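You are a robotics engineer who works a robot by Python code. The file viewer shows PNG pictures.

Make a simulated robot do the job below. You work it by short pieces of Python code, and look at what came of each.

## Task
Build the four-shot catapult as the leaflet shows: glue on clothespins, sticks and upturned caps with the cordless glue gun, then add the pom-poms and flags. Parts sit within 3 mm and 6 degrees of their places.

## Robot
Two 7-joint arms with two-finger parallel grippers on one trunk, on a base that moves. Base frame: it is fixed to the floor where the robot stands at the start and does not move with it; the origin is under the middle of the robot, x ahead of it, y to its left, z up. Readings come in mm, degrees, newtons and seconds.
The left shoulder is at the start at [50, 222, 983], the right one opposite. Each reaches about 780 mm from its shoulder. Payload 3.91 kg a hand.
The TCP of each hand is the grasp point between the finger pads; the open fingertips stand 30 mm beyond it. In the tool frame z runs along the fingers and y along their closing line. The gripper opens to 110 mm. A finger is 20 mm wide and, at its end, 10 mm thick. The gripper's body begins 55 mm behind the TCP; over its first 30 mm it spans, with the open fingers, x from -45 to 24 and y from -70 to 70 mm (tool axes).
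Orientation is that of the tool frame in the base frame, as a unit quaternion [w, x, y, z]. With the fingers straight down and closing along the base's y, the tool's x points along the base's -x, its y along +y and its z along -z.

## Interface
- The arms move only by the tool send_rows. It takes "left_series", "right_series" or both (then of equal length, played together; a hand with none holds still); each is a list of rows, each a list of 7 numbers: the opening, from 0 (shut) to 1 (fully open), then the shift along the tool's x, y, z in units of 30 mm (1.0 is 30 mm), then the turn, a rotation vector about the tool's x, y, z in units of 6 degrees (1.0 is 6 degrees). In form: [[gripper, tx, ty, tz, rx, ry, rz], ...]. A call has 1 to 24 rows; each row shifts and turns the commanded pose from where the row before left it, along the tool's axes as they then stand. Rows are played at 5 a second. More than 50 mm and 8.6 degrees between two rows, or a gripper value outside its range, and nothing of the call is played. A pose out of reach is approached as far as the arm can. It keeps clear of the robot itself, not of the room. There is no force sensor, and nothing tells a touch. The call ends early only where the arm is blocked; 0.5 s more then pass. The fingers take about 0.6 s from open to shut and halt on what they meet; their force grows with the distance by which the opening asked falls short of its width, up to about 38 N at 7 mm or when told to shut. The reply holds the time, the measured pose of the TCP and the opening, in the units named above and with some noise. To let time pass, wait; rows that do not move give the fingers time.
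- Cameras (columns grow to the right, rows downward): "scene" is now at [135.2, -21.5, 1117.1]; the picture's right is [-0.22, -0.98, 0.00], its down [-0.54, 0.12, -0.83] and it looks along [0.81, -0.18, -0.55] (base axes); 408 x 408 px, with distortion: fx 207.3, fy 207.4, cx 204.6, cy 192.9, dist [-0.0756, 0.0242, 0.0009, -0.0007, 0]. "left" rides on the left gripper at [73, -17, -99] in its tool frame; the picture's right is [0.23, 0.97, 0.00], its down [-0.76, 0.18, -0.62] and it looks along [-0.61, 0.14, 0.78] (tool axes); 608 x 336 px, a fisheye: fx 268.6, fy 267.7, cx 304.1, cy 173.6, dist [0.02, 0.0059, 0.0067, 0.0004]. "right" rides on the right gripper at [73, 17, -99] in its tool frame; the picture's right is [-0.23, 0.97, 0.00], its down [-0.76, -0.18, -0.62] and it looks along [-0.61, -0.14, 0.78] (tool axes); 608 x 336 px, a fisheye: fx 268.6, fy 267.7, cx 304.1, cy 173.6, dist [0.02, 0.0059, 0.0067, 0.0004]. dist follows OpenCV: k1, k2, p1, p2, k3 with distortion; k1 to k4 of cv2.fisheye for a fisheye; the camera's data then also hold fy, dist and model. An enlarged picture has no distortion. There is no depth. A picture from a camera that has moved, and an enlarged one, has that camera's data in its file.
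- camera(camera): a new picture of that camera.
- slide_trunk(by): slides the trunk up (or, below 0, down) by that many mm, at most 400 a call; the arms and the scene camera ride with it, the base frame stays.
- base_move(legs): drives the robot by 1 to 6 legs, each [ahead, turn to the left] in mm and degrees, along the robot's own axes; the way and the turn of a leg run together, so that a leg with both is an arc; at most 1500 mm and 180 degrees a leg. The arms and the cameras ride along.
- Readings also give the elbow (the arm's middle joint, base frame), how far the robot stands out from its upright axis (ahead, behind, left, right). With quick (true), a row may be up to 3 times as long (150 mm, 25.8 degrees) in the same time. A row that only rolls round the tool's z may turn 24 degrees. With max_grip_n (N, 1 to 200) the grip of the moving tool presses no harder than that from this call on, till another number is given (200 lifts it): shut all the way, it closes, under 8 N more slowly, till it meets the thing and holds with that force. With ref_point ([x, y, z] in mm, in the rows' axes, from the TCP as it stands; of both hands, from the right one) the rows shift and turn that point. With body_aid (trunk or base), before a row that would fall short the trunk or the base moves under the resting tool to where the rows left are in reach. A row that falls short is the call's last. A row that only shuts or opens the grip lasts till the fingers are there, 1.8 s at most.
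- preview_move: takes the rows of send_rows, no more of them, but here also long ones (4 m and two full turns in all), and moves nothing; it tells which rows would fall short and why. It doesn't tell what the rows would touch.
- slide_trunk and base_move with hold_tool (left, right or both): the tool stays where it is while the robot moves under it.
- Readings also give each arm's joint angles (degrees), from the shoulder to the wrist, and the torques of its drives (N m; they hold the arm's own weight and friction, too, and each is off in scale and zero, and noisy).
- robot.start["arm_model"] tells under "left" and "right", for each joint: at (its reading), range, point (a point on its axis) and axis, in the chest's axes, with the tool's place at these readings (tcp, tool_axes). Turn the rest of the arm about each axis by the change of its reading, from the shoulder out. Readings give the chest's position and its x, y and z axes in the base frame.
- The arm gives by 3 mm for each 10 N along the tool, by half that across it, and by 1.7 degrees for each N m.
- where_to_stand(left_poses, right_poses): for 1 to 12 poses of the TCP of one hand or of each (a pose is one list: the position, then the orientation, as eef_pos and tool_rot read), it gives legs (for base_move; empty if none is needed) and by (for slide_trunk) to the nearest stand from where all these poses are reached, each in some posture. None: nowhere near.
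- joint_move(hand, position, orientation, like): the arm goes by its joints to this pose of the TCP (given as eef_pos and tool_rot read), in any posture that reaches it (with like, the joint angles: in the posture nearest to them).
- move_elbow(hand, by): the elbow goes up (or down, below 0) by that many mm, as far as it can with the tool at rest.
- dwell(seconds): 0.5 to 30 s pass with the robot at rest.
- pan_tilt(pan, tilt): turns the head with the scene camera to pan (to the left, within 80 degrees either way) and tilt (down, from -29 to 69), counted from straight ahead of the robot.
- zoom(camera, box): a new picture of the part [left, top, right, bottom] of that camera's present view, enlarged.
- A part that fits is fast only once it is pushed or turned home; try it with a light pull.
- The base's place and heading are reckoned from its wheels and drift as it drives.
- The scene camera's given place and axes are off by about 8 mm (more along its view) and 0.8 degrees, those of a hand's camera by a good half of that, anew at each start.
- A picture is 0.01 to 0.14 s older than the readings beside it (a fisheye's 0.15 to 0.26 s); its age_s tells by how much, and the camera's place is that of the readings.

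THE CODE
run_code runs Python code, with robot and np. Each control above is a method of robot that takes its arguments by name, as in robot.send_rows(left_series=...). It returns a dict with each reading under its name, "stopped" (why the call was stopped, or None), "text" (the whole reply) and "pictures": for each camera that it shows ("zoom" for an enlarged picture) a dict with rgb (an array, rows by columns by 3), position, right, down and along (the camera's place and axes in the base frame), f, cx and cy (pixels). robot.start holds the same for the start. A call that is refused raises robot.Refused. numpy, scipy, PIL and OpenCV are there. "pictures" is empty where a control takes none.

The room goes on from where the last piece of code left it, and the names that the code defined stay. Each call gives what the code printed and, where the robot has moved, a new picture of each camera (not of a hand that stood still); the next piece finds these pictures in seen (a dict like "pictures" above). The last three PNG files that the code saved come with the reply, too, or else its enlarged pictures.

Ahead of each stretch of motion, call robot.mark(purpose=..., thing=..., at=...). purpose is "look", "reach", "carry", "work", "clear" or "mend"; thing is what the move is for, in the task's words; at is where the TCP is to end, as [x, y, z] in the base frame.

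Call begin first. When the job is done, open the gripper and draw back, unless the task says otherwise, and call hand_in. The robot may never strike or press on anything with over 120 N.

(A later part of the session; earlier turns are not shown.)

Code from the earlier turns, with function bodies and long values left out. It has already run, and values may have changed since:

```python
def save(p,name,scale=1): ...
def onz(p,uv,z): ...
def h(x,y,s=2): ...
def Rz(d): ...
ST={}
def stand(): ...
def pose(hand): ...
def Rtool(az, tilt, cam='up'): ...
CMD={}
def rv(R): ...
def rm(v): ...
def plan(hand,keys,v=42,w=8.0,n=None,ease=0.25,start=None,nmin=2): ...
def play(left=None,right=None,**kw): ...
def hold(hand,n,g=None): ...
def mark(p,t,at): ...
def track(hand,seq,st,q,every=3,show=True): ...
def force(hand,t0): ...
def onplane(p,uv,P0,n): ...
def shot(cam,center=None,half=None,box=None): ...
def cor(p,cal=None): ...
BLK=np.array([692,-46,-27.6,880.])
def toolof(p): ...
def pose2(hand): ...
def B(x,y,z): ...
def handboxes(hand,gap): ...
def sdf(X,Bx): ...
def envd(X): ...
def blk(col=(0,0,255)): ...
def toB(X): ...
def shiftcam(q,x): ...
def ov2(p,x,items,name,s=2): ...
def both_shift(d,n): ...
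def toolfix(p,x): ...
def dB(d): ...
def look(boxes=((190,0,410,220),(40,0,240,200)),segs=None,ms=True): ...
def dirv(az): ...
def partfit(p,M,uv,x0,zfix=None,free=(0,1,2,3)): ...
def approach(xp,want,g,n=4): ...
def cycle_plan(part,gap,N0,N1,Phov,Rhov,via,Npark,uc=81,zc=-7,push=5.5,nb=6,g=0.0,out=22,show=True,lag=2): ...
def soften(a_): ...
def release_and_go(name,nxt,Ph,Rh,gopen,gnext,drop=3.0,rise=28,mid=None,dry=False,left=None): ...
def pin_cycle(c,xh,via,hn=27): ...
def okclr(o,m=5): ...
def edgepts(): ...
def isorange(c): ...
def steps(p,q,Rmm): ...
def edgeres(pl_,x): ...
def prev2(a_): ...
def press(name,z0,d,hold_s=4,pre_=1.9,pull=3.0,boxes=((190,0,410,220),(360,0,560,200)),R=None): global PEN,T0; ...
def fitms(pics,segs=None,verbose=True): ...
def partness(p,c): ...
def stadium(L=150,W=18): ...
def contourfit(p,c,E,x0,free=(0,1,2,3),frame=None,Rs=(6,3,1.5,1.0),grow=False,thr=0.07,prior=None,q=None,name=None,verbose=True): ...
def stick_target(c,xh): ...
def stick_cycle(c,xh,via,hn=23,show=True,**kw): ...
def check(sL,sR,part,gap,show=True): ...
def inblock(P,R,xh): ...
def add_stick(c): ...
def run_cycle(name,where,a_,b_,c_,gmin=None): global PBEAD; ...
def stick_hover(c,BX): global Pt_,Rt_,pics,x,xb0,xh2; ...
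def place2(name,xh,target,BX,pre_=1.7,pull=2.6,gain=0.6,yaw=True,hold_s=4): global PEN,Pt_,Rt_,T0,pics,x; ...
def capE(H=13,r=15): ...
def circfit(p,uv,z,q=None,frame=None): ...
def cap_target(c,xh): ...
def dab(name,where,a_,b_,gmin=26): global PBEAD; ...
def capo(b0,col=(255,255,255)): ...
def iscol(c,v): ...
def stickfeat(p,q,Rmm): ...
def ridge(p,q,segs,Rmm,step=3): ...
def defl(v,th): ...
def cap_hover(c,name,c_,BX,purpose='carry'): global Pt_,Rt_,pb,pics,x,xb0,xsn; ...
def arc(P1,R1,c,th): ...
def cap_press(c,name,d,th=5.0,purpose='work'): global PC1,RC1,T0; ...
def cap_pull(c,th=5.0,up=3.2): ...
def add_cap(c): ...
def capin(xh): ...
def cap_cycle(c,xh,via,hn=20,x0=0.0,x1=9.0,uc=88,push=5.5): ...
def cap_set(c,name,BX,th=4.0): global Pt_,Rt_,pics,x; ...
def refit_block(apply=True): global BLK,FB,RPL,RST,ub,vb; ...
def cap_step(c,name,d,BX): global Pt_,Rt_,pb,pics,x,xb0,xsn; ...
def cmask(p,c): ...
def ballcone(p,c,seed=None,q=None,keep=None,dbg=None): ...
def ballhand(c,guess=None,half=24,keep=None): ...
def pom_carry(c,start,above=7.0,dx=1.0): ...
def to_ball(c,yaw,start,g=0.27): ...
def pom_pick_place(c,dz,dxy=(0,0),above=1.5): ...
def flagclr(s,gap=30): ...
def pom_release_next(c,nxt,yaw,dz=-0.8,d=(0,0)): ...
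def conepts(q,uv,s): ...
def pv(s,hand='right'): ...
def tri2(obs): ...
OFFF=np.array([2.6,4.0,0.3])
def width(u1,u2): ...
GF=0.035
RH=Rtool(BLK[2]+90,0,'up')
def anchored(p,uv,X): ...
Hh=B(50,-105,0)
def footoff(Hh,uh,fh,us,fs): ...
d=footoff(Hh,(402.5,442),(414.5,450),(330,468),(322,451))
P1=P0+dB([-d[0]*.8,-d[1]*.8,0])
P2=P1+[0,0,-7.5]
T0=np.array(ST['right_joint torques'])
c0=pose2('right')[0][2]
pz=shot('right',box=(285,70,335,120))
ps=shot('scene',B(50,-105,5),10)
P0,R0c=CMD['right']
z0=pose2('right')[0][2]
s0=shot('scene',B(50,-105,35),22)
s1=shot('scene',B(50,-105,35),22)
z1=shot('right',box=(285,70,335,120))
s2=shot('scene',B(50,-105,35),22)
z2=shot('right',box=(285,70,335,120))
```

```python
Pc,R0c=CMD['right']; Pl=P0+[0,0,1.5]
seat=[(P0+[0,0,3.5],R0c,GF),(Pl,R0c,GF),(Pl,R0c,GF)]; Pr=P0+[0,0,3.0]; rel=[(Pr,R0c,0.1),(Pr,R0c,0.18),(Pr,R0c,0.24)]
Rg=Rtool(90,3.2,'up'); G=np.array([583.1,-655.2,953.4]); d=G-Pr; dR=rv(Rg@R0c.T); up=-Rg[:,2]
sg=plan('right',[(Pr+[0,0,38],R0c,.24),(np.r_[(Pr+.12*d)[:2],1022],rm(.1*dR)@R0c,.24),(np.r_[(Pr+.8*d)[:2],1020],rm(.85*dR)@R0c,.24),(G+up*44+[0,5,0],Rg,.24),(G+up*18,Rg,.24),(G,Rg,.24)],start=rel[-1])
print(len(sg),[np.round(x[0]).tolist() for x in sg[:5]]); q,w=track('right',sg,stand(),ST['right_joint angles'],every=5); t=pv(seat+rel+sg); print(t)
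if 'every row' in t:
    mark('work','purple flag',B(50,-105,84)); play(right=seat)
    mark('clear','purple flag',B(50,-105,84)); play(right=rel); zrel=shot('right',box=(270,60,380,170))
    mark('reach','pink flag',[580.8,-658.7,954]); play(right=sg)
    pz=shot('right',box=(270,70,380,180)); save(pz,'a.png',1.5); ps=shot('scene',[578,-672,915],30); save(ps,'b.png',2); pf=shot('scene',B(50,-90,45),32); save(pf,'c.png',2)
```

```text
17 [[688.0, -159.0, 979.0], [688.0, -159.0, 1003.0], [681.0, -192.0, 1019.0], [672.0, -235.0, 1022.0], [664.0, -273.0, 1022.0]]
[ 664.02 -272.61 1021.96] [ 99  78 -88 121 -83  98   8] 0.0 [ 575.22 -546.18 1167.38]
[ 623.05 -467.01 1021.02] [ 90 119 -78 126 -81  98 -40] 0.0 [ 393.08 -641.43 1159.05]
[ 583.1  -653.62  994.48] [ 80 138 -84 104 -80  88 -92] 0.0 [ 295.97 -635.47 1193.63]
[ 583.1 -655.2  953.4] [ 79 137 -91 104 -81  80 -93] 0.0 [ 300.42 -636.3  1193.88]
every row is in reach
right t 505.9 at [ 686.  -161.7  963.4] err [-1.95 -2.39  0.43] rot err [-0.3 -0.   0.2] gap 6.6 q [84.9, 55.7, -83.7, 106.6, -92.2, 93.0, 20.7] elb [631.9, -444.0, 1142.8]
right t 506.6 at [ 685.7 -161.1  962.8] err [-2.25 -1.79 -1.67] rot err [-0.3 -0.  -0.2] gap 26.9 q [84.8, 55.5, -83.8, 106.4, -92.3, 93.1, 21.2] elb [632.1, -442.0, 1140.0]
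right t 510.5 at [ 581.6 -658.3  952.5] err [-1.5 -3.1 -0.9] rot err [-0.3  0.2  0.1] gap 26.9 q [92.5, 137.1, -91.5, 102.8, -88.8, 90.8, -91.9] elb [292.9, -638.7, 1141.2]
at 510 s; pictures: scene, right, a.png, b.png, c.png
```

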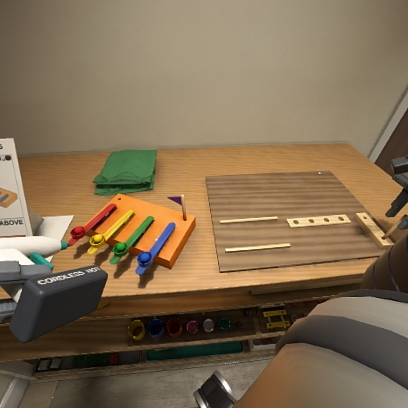

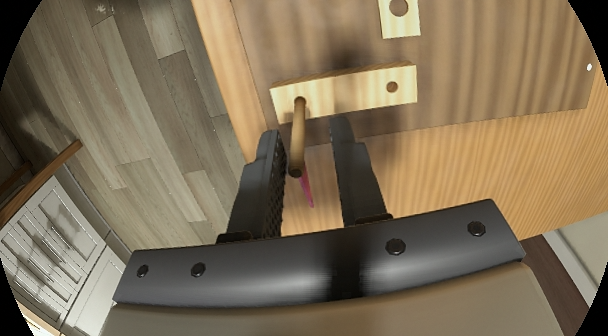

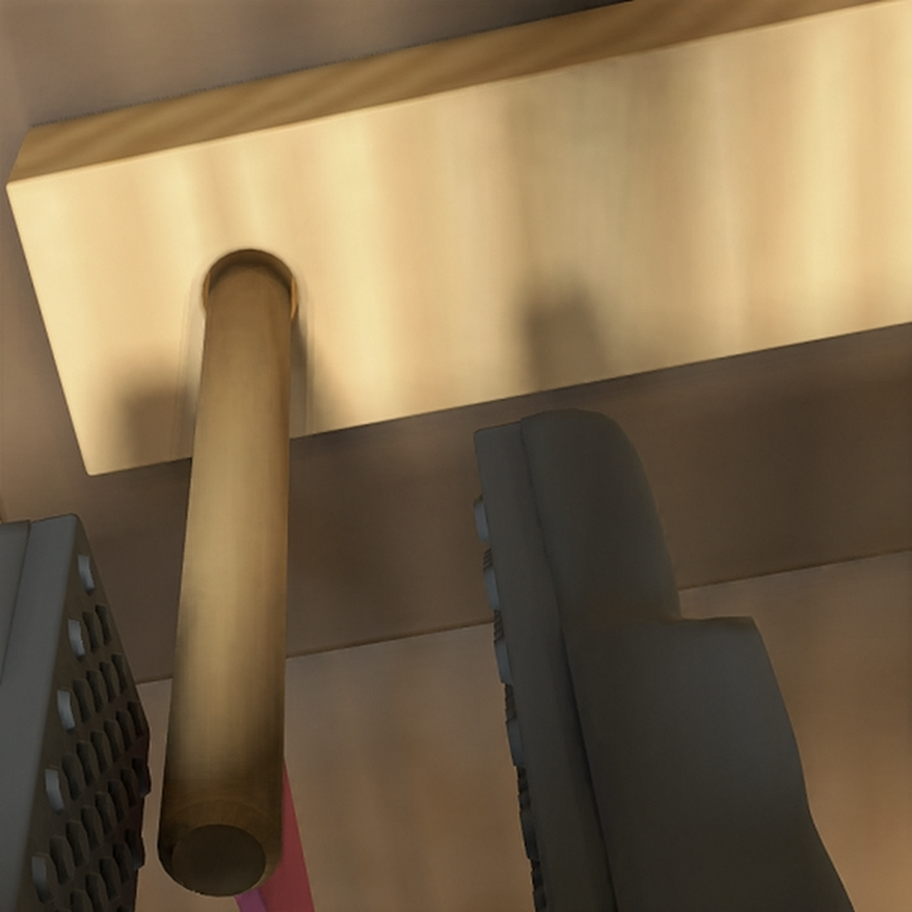

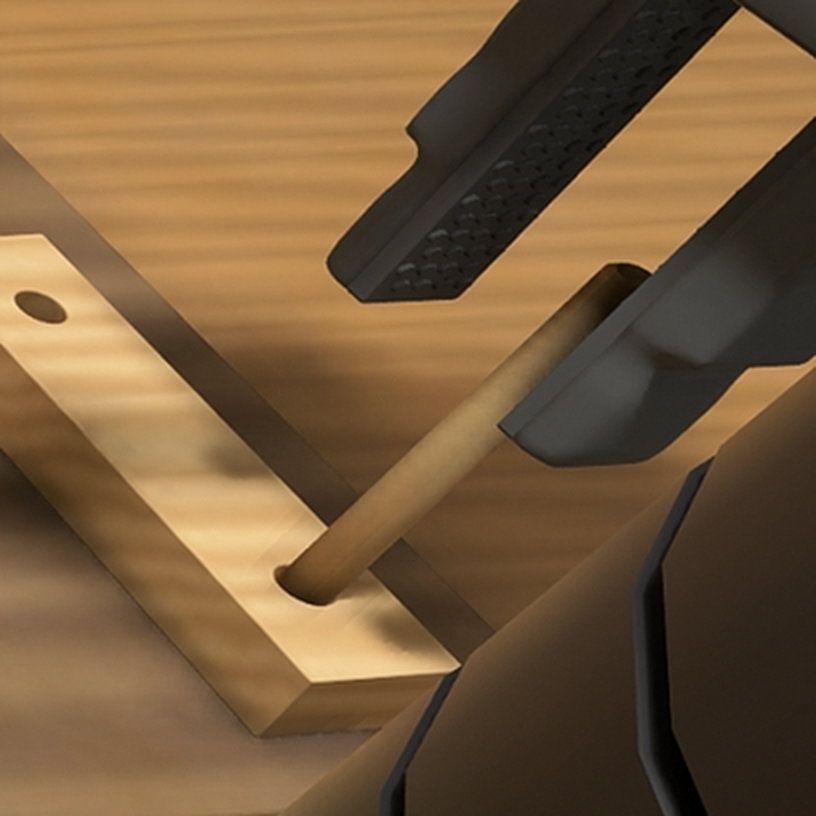

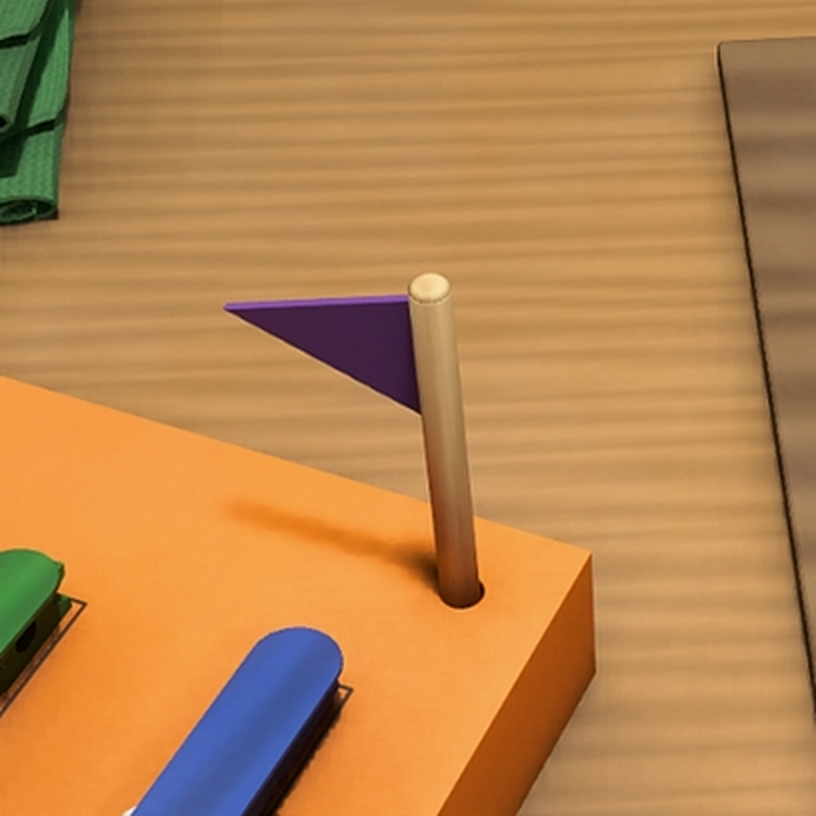

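```python
qf=anchored(pf,h(462,594),B(50,-105,0))
for zt in (81,82,83,84): top=toB(onz(qf,h(429,286),BLK[3]+zt)); tip=toB(onz(qf,h(224,307),BLK[3]+zt-21.3)); dd=tip-top; print(zt,top,tip,'az',np.degrees(np.arctan2(dd[1],dd[0])),np.hypot(*dd[:2]))
qz=cor(pz); P,R=toolof(pz); F=R@np.diag([1,-1,-1.]); o=qz['position']
m,al=width((158,848),(282,842)); print('top by size',(o+m*3.95/np.sin(al)-P)@F)
for z in (-3,-4.5,-6): print('top',(onplane(qz,h(219,860,1.5),P+F[:,2]*z,F[:,2])-P)@F,'base',(onplane(qz,h(249.5,299,1.5),P+F[:,2]*(z-85),F[:,2])-P)@F)
print(P)
pz2=shot('right',box=(265,140,345,220)); save(pz2,'a.png',1.5)
```

```text
81 [  51.04 -103.42   81.  ] [ 52.3  -57.14  59.7 ] az 88.43549889192381 46.299135256146506
82 [  50.03 -104.     82.  ] [ 51.36 -57.82  60.7 ] az 88.35746555971302 46.199500919600744
83 [  49.03 -104.58   83.  ] [ 50.41 -58.5   61.7 ] az 88.27909507113999 46.09995264775591
84 [  48.02 -105.16   84.  ] [ 49.46 -59.18  62.7 ] az 88.20038553152403 46.00049099936167
top by size [-0.66  5.82 -2.34]
top [-2.34  6.31 -3.  ] base [ -1.4    4.94 -88.01]
top [-3.5   6.62 -4.5 ] base [ -2.03   5.1  -89.51]
top [-4.66  6.93 -6.  ] base [ -2.66   5.26 -91.01]
[ 581.28 -656.88  952.43]
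at 510 s; pictures: a.png
```

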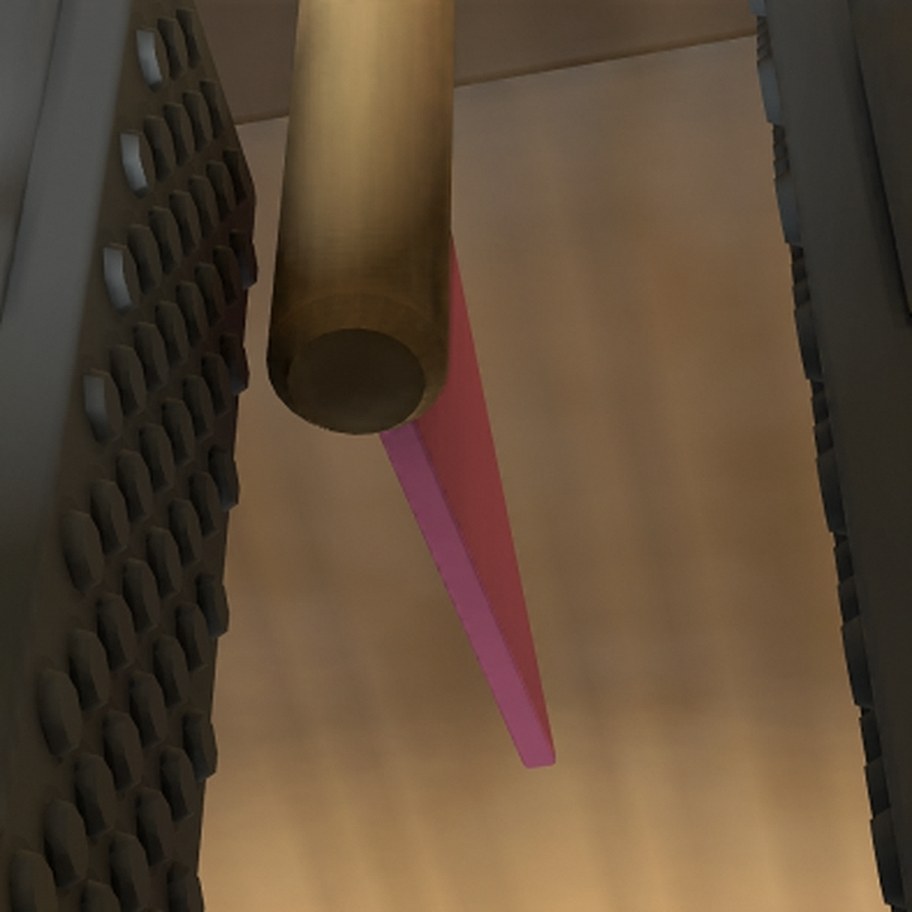

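```python
q2=cor(pz2); tp=(onplane(q2,h(541,763,1.5),P+F[:,2]*-21,F[:,2])-P)@F; top=(onplane(q2,h(357,378,1.5),P+F[:,2]*-1.8,F[:,2])-P)@F; print(tp,top); dd=tp-top; yawp=np.degrees(np.arctan2(-dd[1],-dd[0])); print(yawp)
P0,R0c=CMD['right']; Fh=R0c@np.diag([1,-1,-1.]); P1=P0+Fh@np.array([-1.0,5.0,2.0]); R1=Rz(np.clip(yawp,-4,4))@R0c
cl=[(P0+(P1-P0)*.7,R1,0.21),(P1,R1,0.16),(P1,R1,GF),(P1,R1,GF),(P1,R1,GF)]
mark('reach','pink flag',P1-OFFF); play(right=cl); pz=shot('right',box=(270,70,380,180)); save(pz,'a.png',1)
up=-R1[:,2]; T=B(50,105,108)+np.array([7.0,4.5,0.3])
if 5.5<ST['right_finger_gap']<8.5:
    lift=plan('right',[(P1+up*12+[0,.3,0],R1,GF),(P1+up*32+[0,.8,0],R1,GF)],n=3)
    mark('carry','pink flag',B(50,105,108)); play(right=lift)
    pz=shot('right',box=(270,70,380,180)); save(pz,'b.png',1.5); ps=shot('scene',[578,-672,915],30); save(ps,'c.png',2)
```

```text
[-46.08   6.26 -21.  ] [-1.31  6.02 -1.8 ]
-0.3081636550695807
right t 511.8 at [ 576.8 -657.5  954.6] err [-1.3  -1.19 -0.74] rot err [-0.3  0.2 -0.2] gap 7.2 q [94.2, 138.0, -91.6, 103.2, -89.9, 92.2, -91.7] elb [289.7, -639.9, 1138.8]
right t 512.8 at [ 576.2 -660.1  989.3] err [-1.89 -2.8   2.01] rot err [-0.3  0.  -0.2] gap 7.2 q [91.7, 137.9, -85.4, 103.1, -87.0, 96.1, -91.6] elb [292.5, -638.9, 1147.2]
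at 513 s; pictures: scene, right, a.png, b.png, c.png
```

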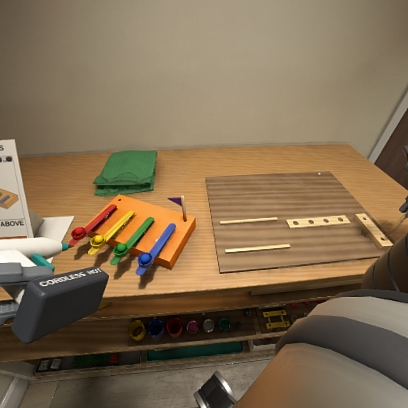

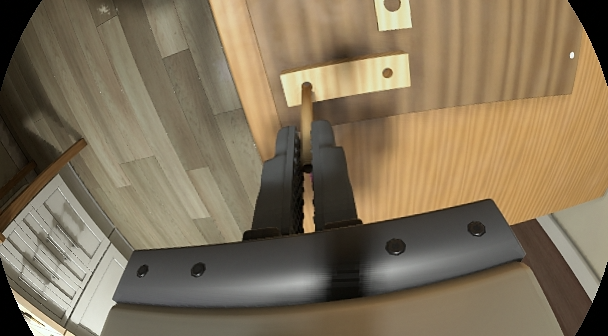

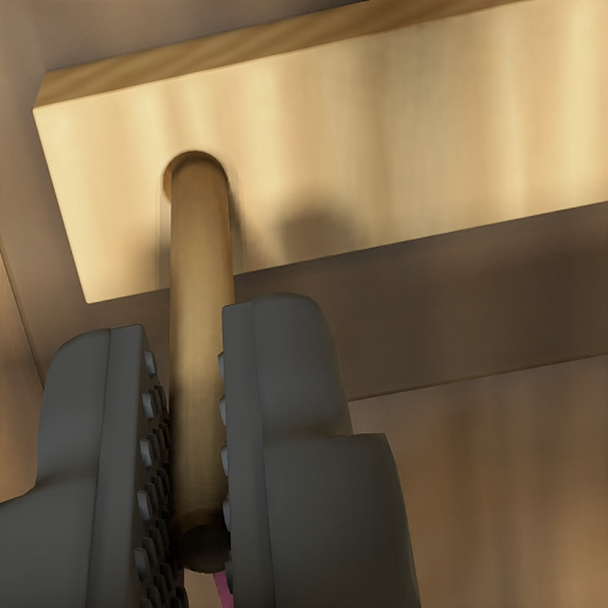

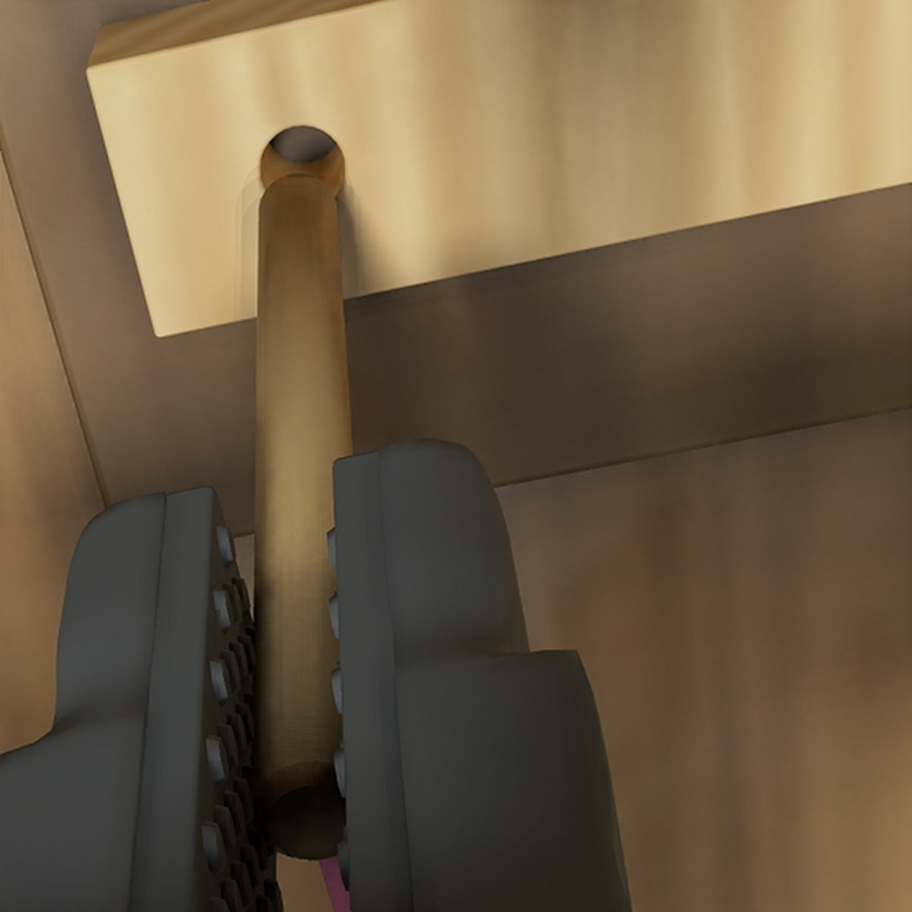

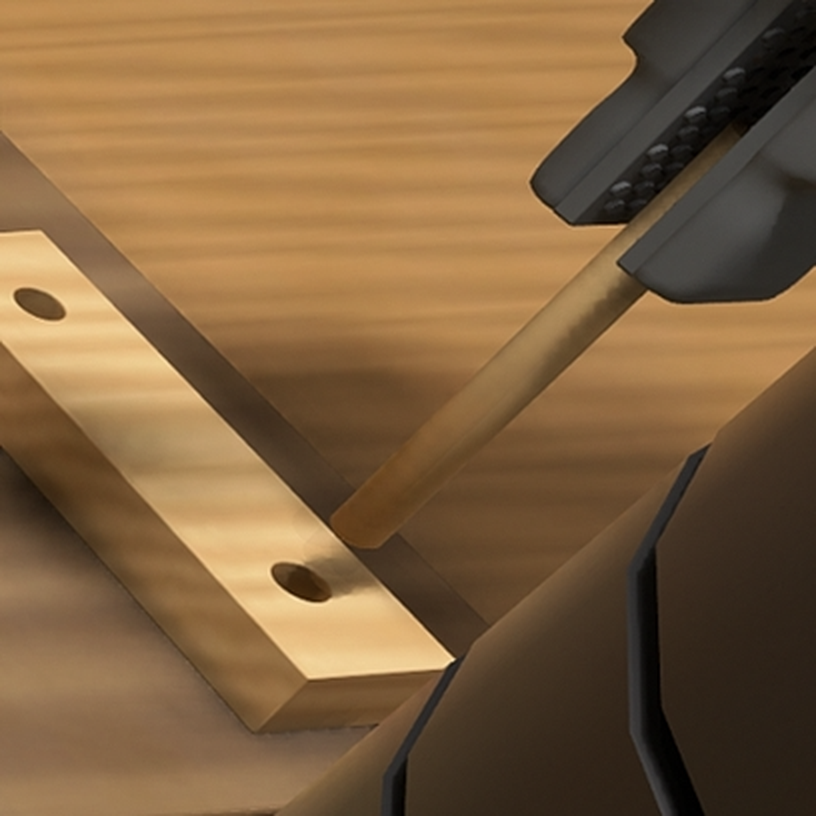

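```python
P1,R1=CMD['right']; T=B(50,105,109)+np.array([6.8,3.5,1.0]); dR=rv(RH@R1.T); zb=lambda X,z:np.r_[X[:2],z]
sc=plan('right',[(zb(P1+[10,45,0],1006),rm(.1*dR)@R1,GF),(zb(B(105,-250,0),1016),rm(.6*dR)@R1,GF),(zb(B(108,-80,0),1016),rm(.9*dR)@R1,GF),(zb(B(78,45,0),1012),RH,GF),(T+dB([2,-8,7]),RH,GF),(T,RH,GF)])
print([np.round(toB(x[0])).tolist() for x in sc]); q,w=track('right',sc,stand(),ST['right_joint angles'],every=5); o=check(hold('left',1),sc,None,8,show=False); print(o[:,3:].min())
PF=np.vstack([np.linspace(B(50,-105,0),B(50,-105,82),12),np.linspace(B(50,-105,65),B(50,-58,60),8)])
print('purple clr',min(sdf((PF-(x[0]-[6,4,0]))@x[1],handboxes('right',8)+[((-48,-4,0),(4,4,104))])-4 for x in sc))
t=pv(sc); print(len(sc),t)
if 'every row' in t:
    play(right=sc)
    pz=shot('right',box=(285,70,335,120)); save(pz,'a.png',1.5); ps=shot('scene',B(50,105,5),10); save(ps,'b.png',2); save(shot('scene',B(50,95,60),45),'c.png',2)
```

```text
[[181.0, -580.0, 113.0], [174.0, -553.0, 125.0], [164.0, -513.0, 129.0], [153.0, -472.0, 131.0], [142.0, -430.0, 133.0], [132.0, -388.0, 134.0], [122.0, -345.0, 135.0], [113.0, -303.0, 136.0], [106.0, -261.0, 136.0], [103.0, -218.0, 136.0], [106.0, -175.0, 136.0], [110.0, -132.0, 136.0], [109.0, -89.0, 136.0], [102.0, -47.0, 136.0], [93.0, -5.0, 135.0], [81.0, 36.0, 133.0], [66.0, 77.0, 127.0], [56.0, 103.0, 117.0], [54.0, 111.0, 110.0]]
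[ 614.54 -494.71 1012.84] [ 75 126 -72 125 -77  88 -49] 0.0 [ 360.18 -639.79 1200.93]
[ 677.19 -289.11 1016.  ] [ 68  79 -55 119 -87 103   0] 0.0 [ 569.76 -551.65 1135.92]
[ 765.55  -94.5  1014.55] [ 91  38 -82  77 -91  99   7] 0.0 [ 652.74 -356.96 1159.87]
[784.93  26.29 989.87] [ 93   9 -91  36 -88  92  -3] 0.0 [ 620.36 -210.61 1167.52]
167.05896099428006
purple clr 31.99197426129546
19 every row is in reach
right t 517.2 at [781.9  23.5 988.2] err [-3.03 -2.79 -1.67] rot err [-0.2 -0.1  0.2] gap 7.2 q [90.4, 9.9, -82.7, 36.8, -95.9, 94.8, -3.7] elb [617.5, -214.1, 1157.5]
at 517 s; pictures: scene, right, a.png, b.png, c.png
```

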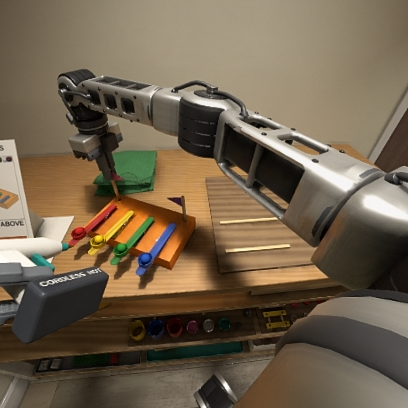

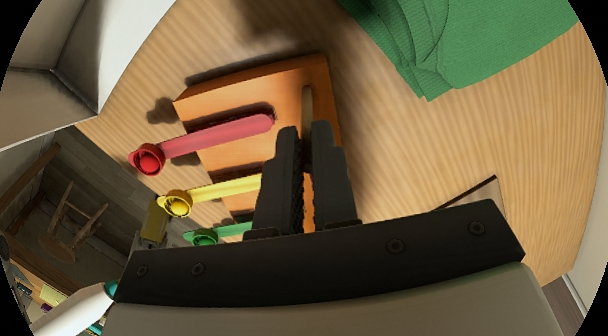

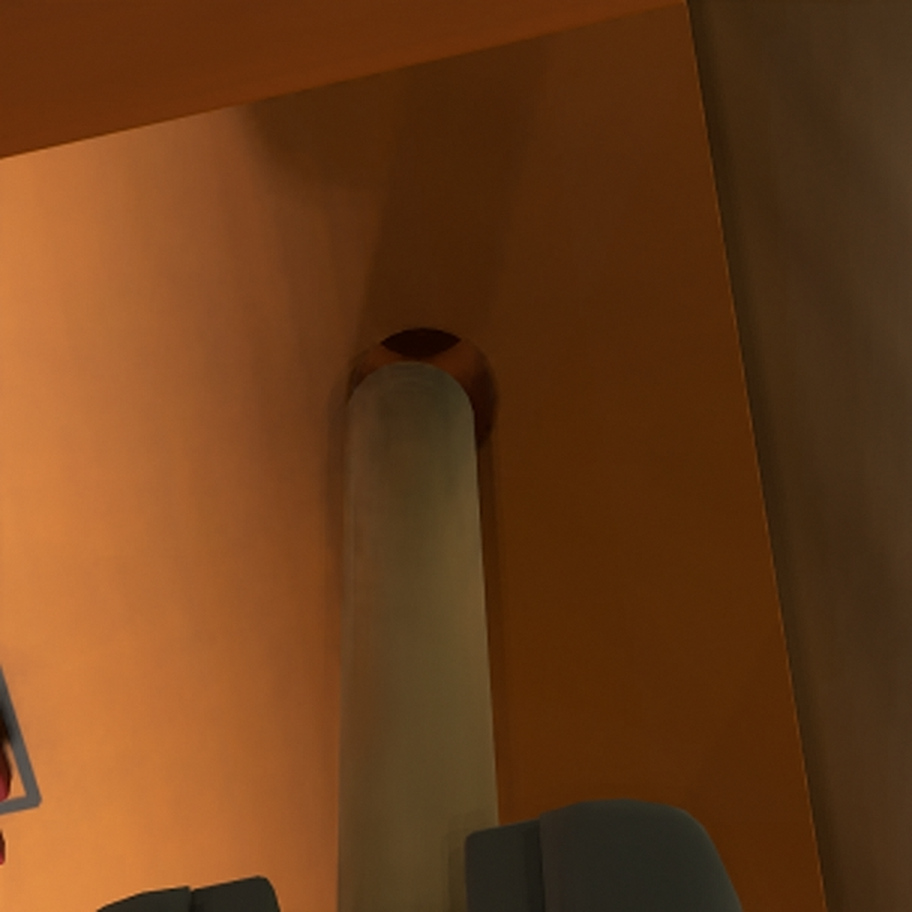

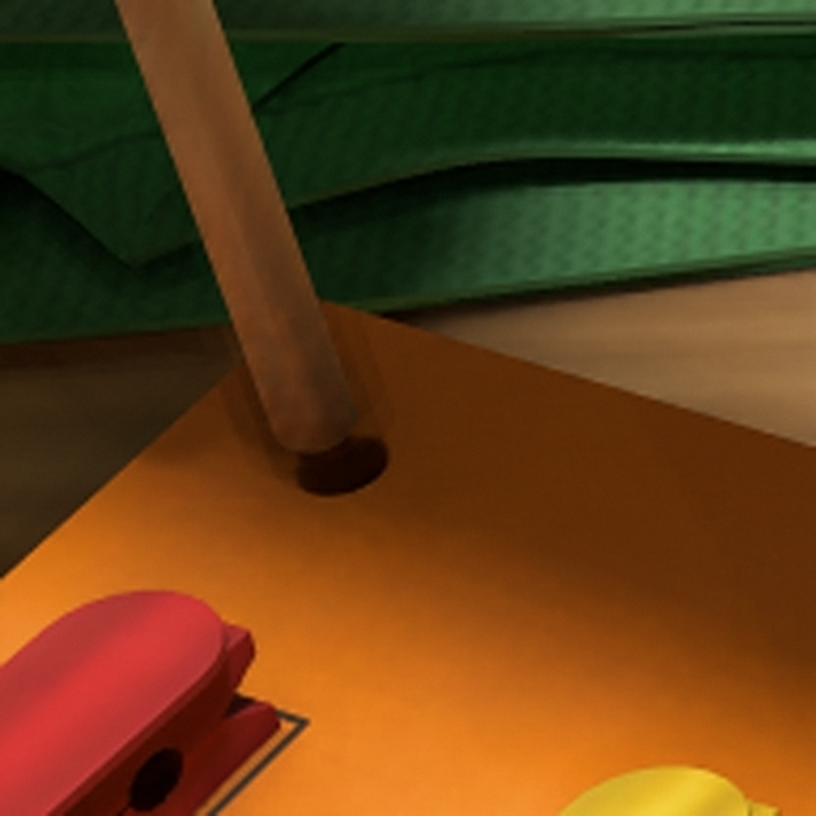

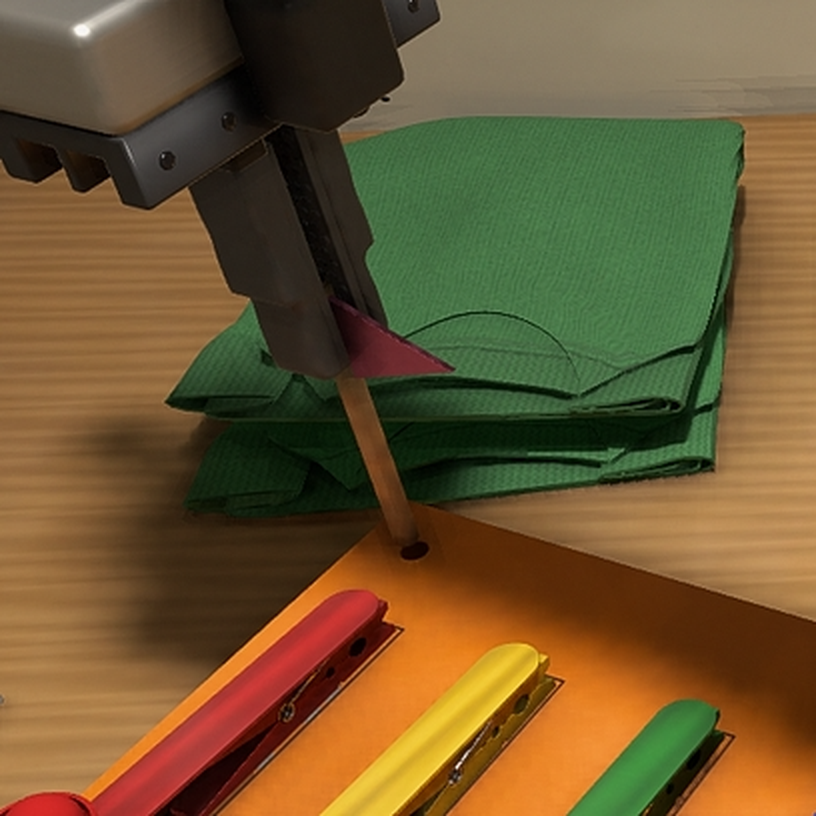

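```python
Hh=B(50,105,0); d=footoff(Hh,(423,400),(410,425),(342,465),(314,425))
pics,x,Pf,Rf=look(((150,0,350,200),(100,80,280,260)))
P0,R0c=CMD['right']; P1=P0+dB([-d[0]-0.3,-d[1]-0.3,-(d[2]-2.0)])
if np.abs(d[:2]).max()<4 and 3<d[2]<10:
    play(right=[(P0+(P1-P0)*[.9,.9,.5],R0c,GF),(P1,R0c,GF),(P1,R0c,GF)])
    pz=shot('right',box=(285,70,335,120)); save(pz,'a.png',1.5); ps=shot('scene',B(50,105,5),10); save(ps,'b.png',2)
```

```text
foot rel. hole [-0.77  0.84  5.8 ] [0.04, 0.04]
fit 154 [-8.18  3.03  2.11 -2.02 -3.41 -0.28]
TCP in block [ 46.23 106.38 111.11] rot [-1.15 -0.92 90.16] cmd [ 54.44 111.23 110.  ]
right t 517.8 at [782.1  21.4 985. ] err [-2.73 -3.66 -1.07] rot err [-0.2 -0.1  0.2] gap 7.2 q [90.0, 10.2, -82.8, 37.0, -96.0, 94.4, -3.8] elb [620.1, -212.0, 1153.6]
at 518 s; pictures: scene, right, a.png, b.png
```

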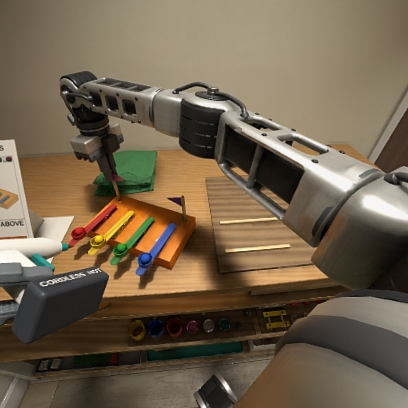

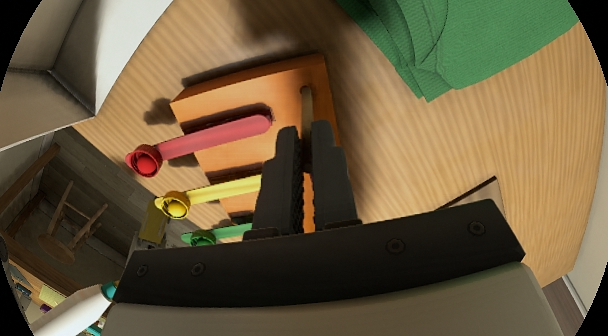

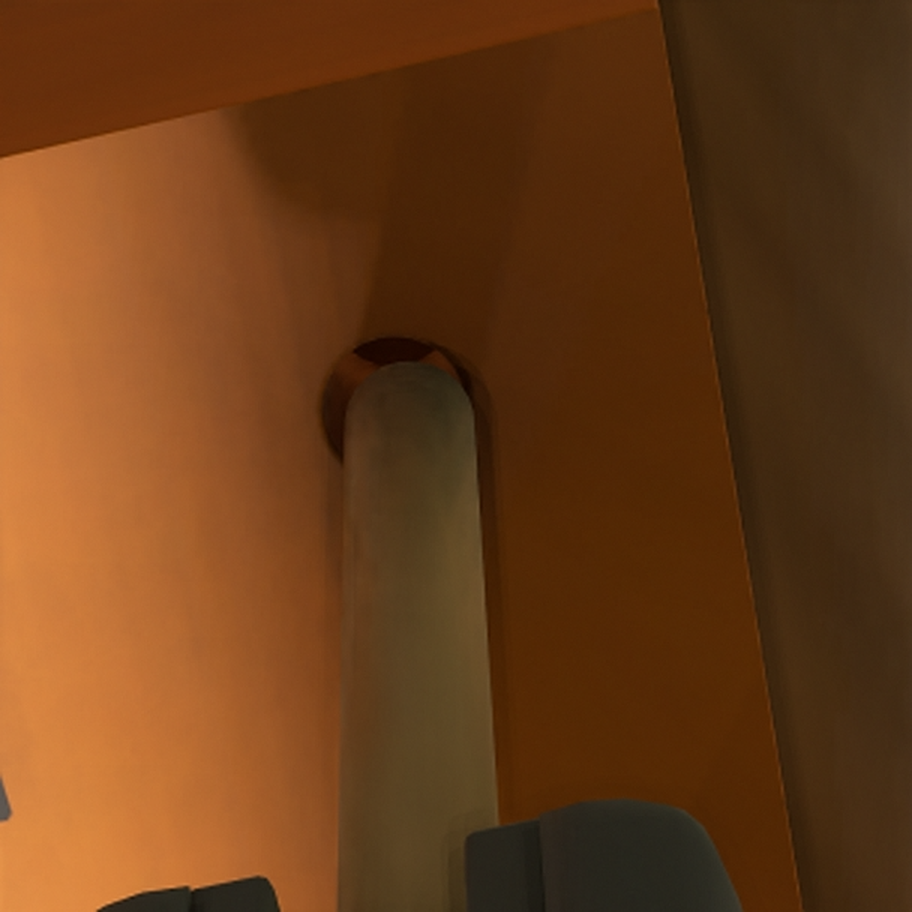

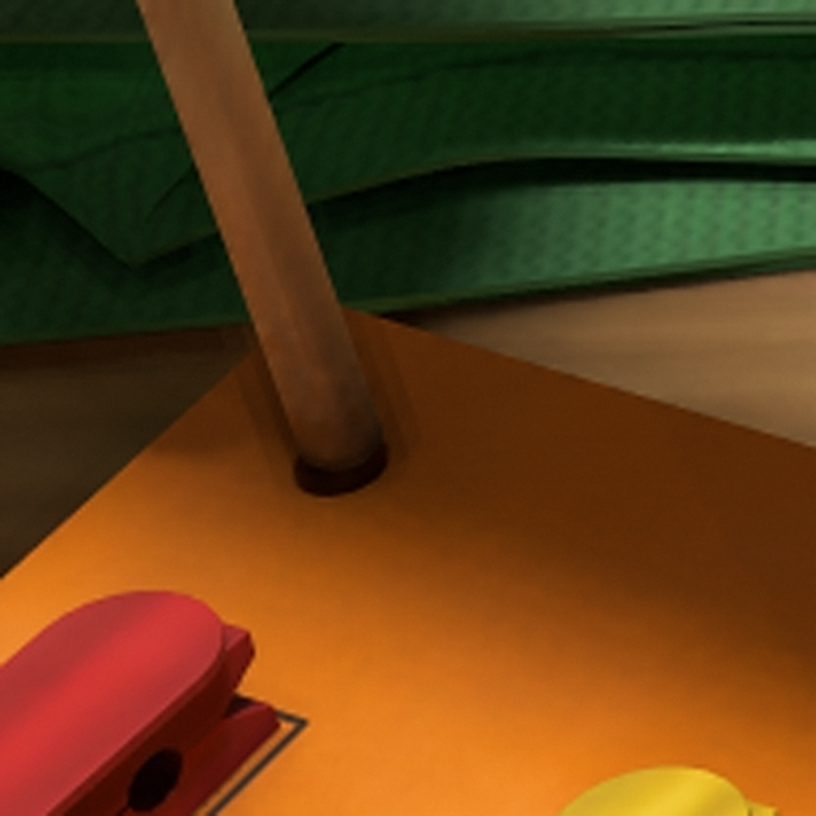

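```python
d=footoff(Hh,(394,410),(410,425),(341,465),(340.5,444))
T0=np.array(ST['right_joint torques']); z0=pose2('right')[0][2]
P0,R0c=CMD['right']; P1=P0+dB([-d[0]*1.1,-d[1]*.8,0]); P2=P1+[0,0,-8]
mark('work','pink flag',B(50,105,95)); play(right=[(P1+[0,0,-.5],R0c,GF),(P1+[0,0,-1.5],R0c,GF),(P1+[0,0,-4],R0c,GF),(P2,R0c,GF),(P2,R0c,GF)]); print('force',force('right',T0),'dz',pose2('right')[0][2]-z0)
pz=shot('right',box=(285,70,335,120)); save(pz,'a.png',1.5); ps=shot('scene',B(50,105,5),10); save(ps,'b.png',2)
```

```text
foot rel. hole [ 0.83 -0.18  2.3 ] [0.13, 0.13]
right t 519.0 at [782.4  21.5 976.5] err [-1.69 -4.1  -1.57] rot err [-0.1 -0.1  0.2] gap 7.2 q [89.2, 10.2, -83.0, 37.3, -96.1, 93.6, -3.6] elb [617.1, -210.7, 1150.7]
force [-0.06 -0.01 -0.05] dz -8.424229579489179
at 519 s; pictures: scene, right, a.png, b.png
```

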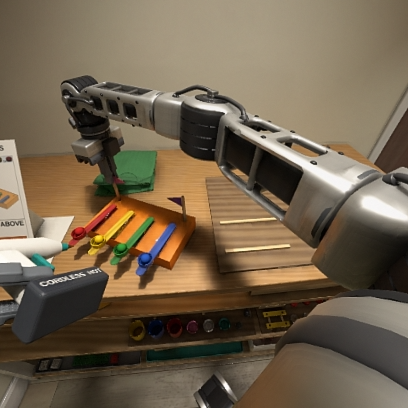

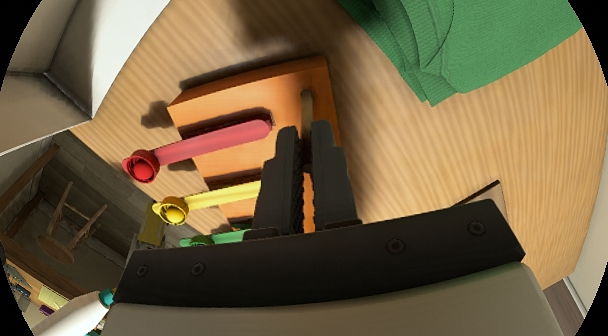

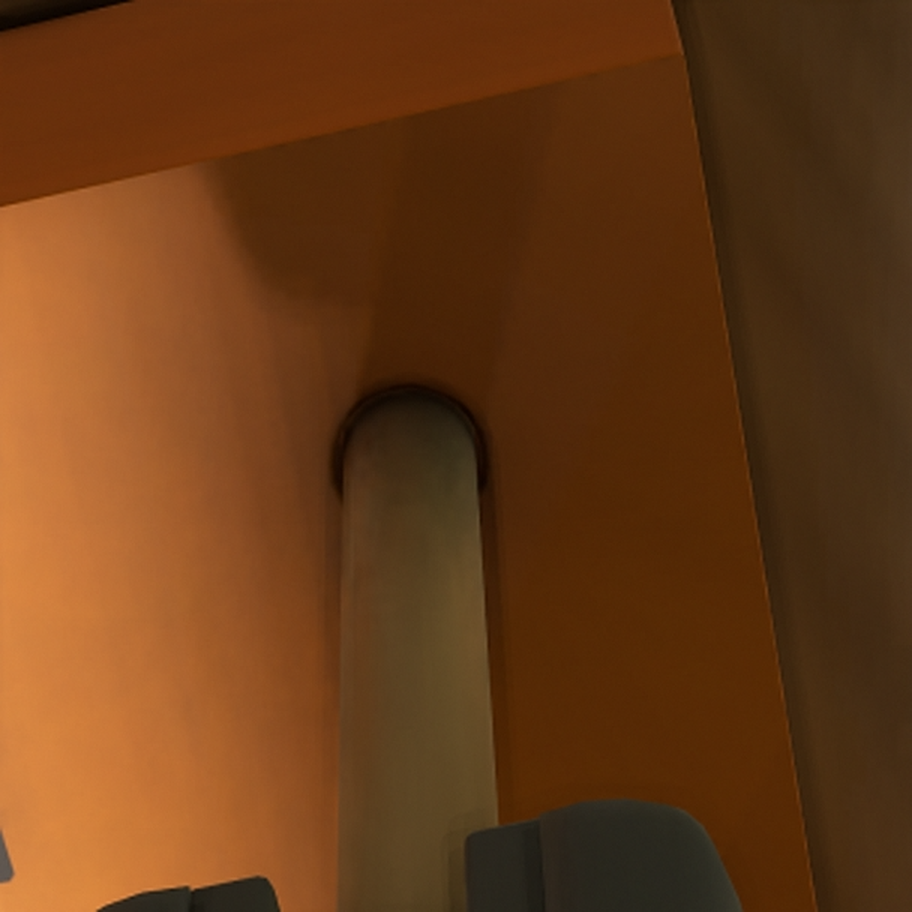

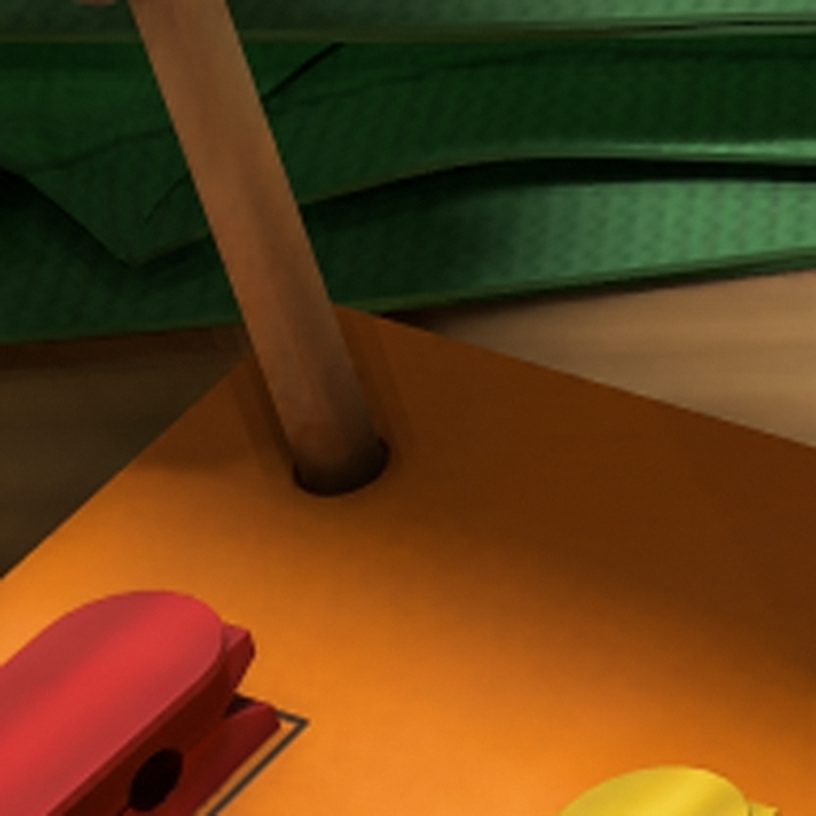

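```python
T0=np.array(ST['right_joint torques']); c0=pose2('right')[0][2]
P0,R0c=CMD['right']; mark('work','pink flag',B(50,105,84))
play(right=[(P0+[-.3,.2,-dz],R0c,GF) for dz in (4,8,11,13,15.5,15.5)]); print('force',force('right',T0),'dz',pose2('right')[0][2]-c0)
pf=shot('scene',B(50,90,45),28); save(pf,'a.png',2); pz2=shot('right',box=(265,140,345,220)); save(pz2,'b.png',1.5); PB=CMD['right'][0].copy()
```

```text
right t 520.3 at [781.9  21.9 964.2] err [-1.89 -3.9   1.63] rot err [-0.  -0.2  0.2] gap 7.2 q [88.0, 10.4, -83.3, 37.7, -96.5, 92.3, -3.4] elb [618.8, -216.6, 1145.8]
force [-0.13  0.04  3.04] dz -11.959974046956631
at 520 s; pictures: scene, right, a.png, b.png
```

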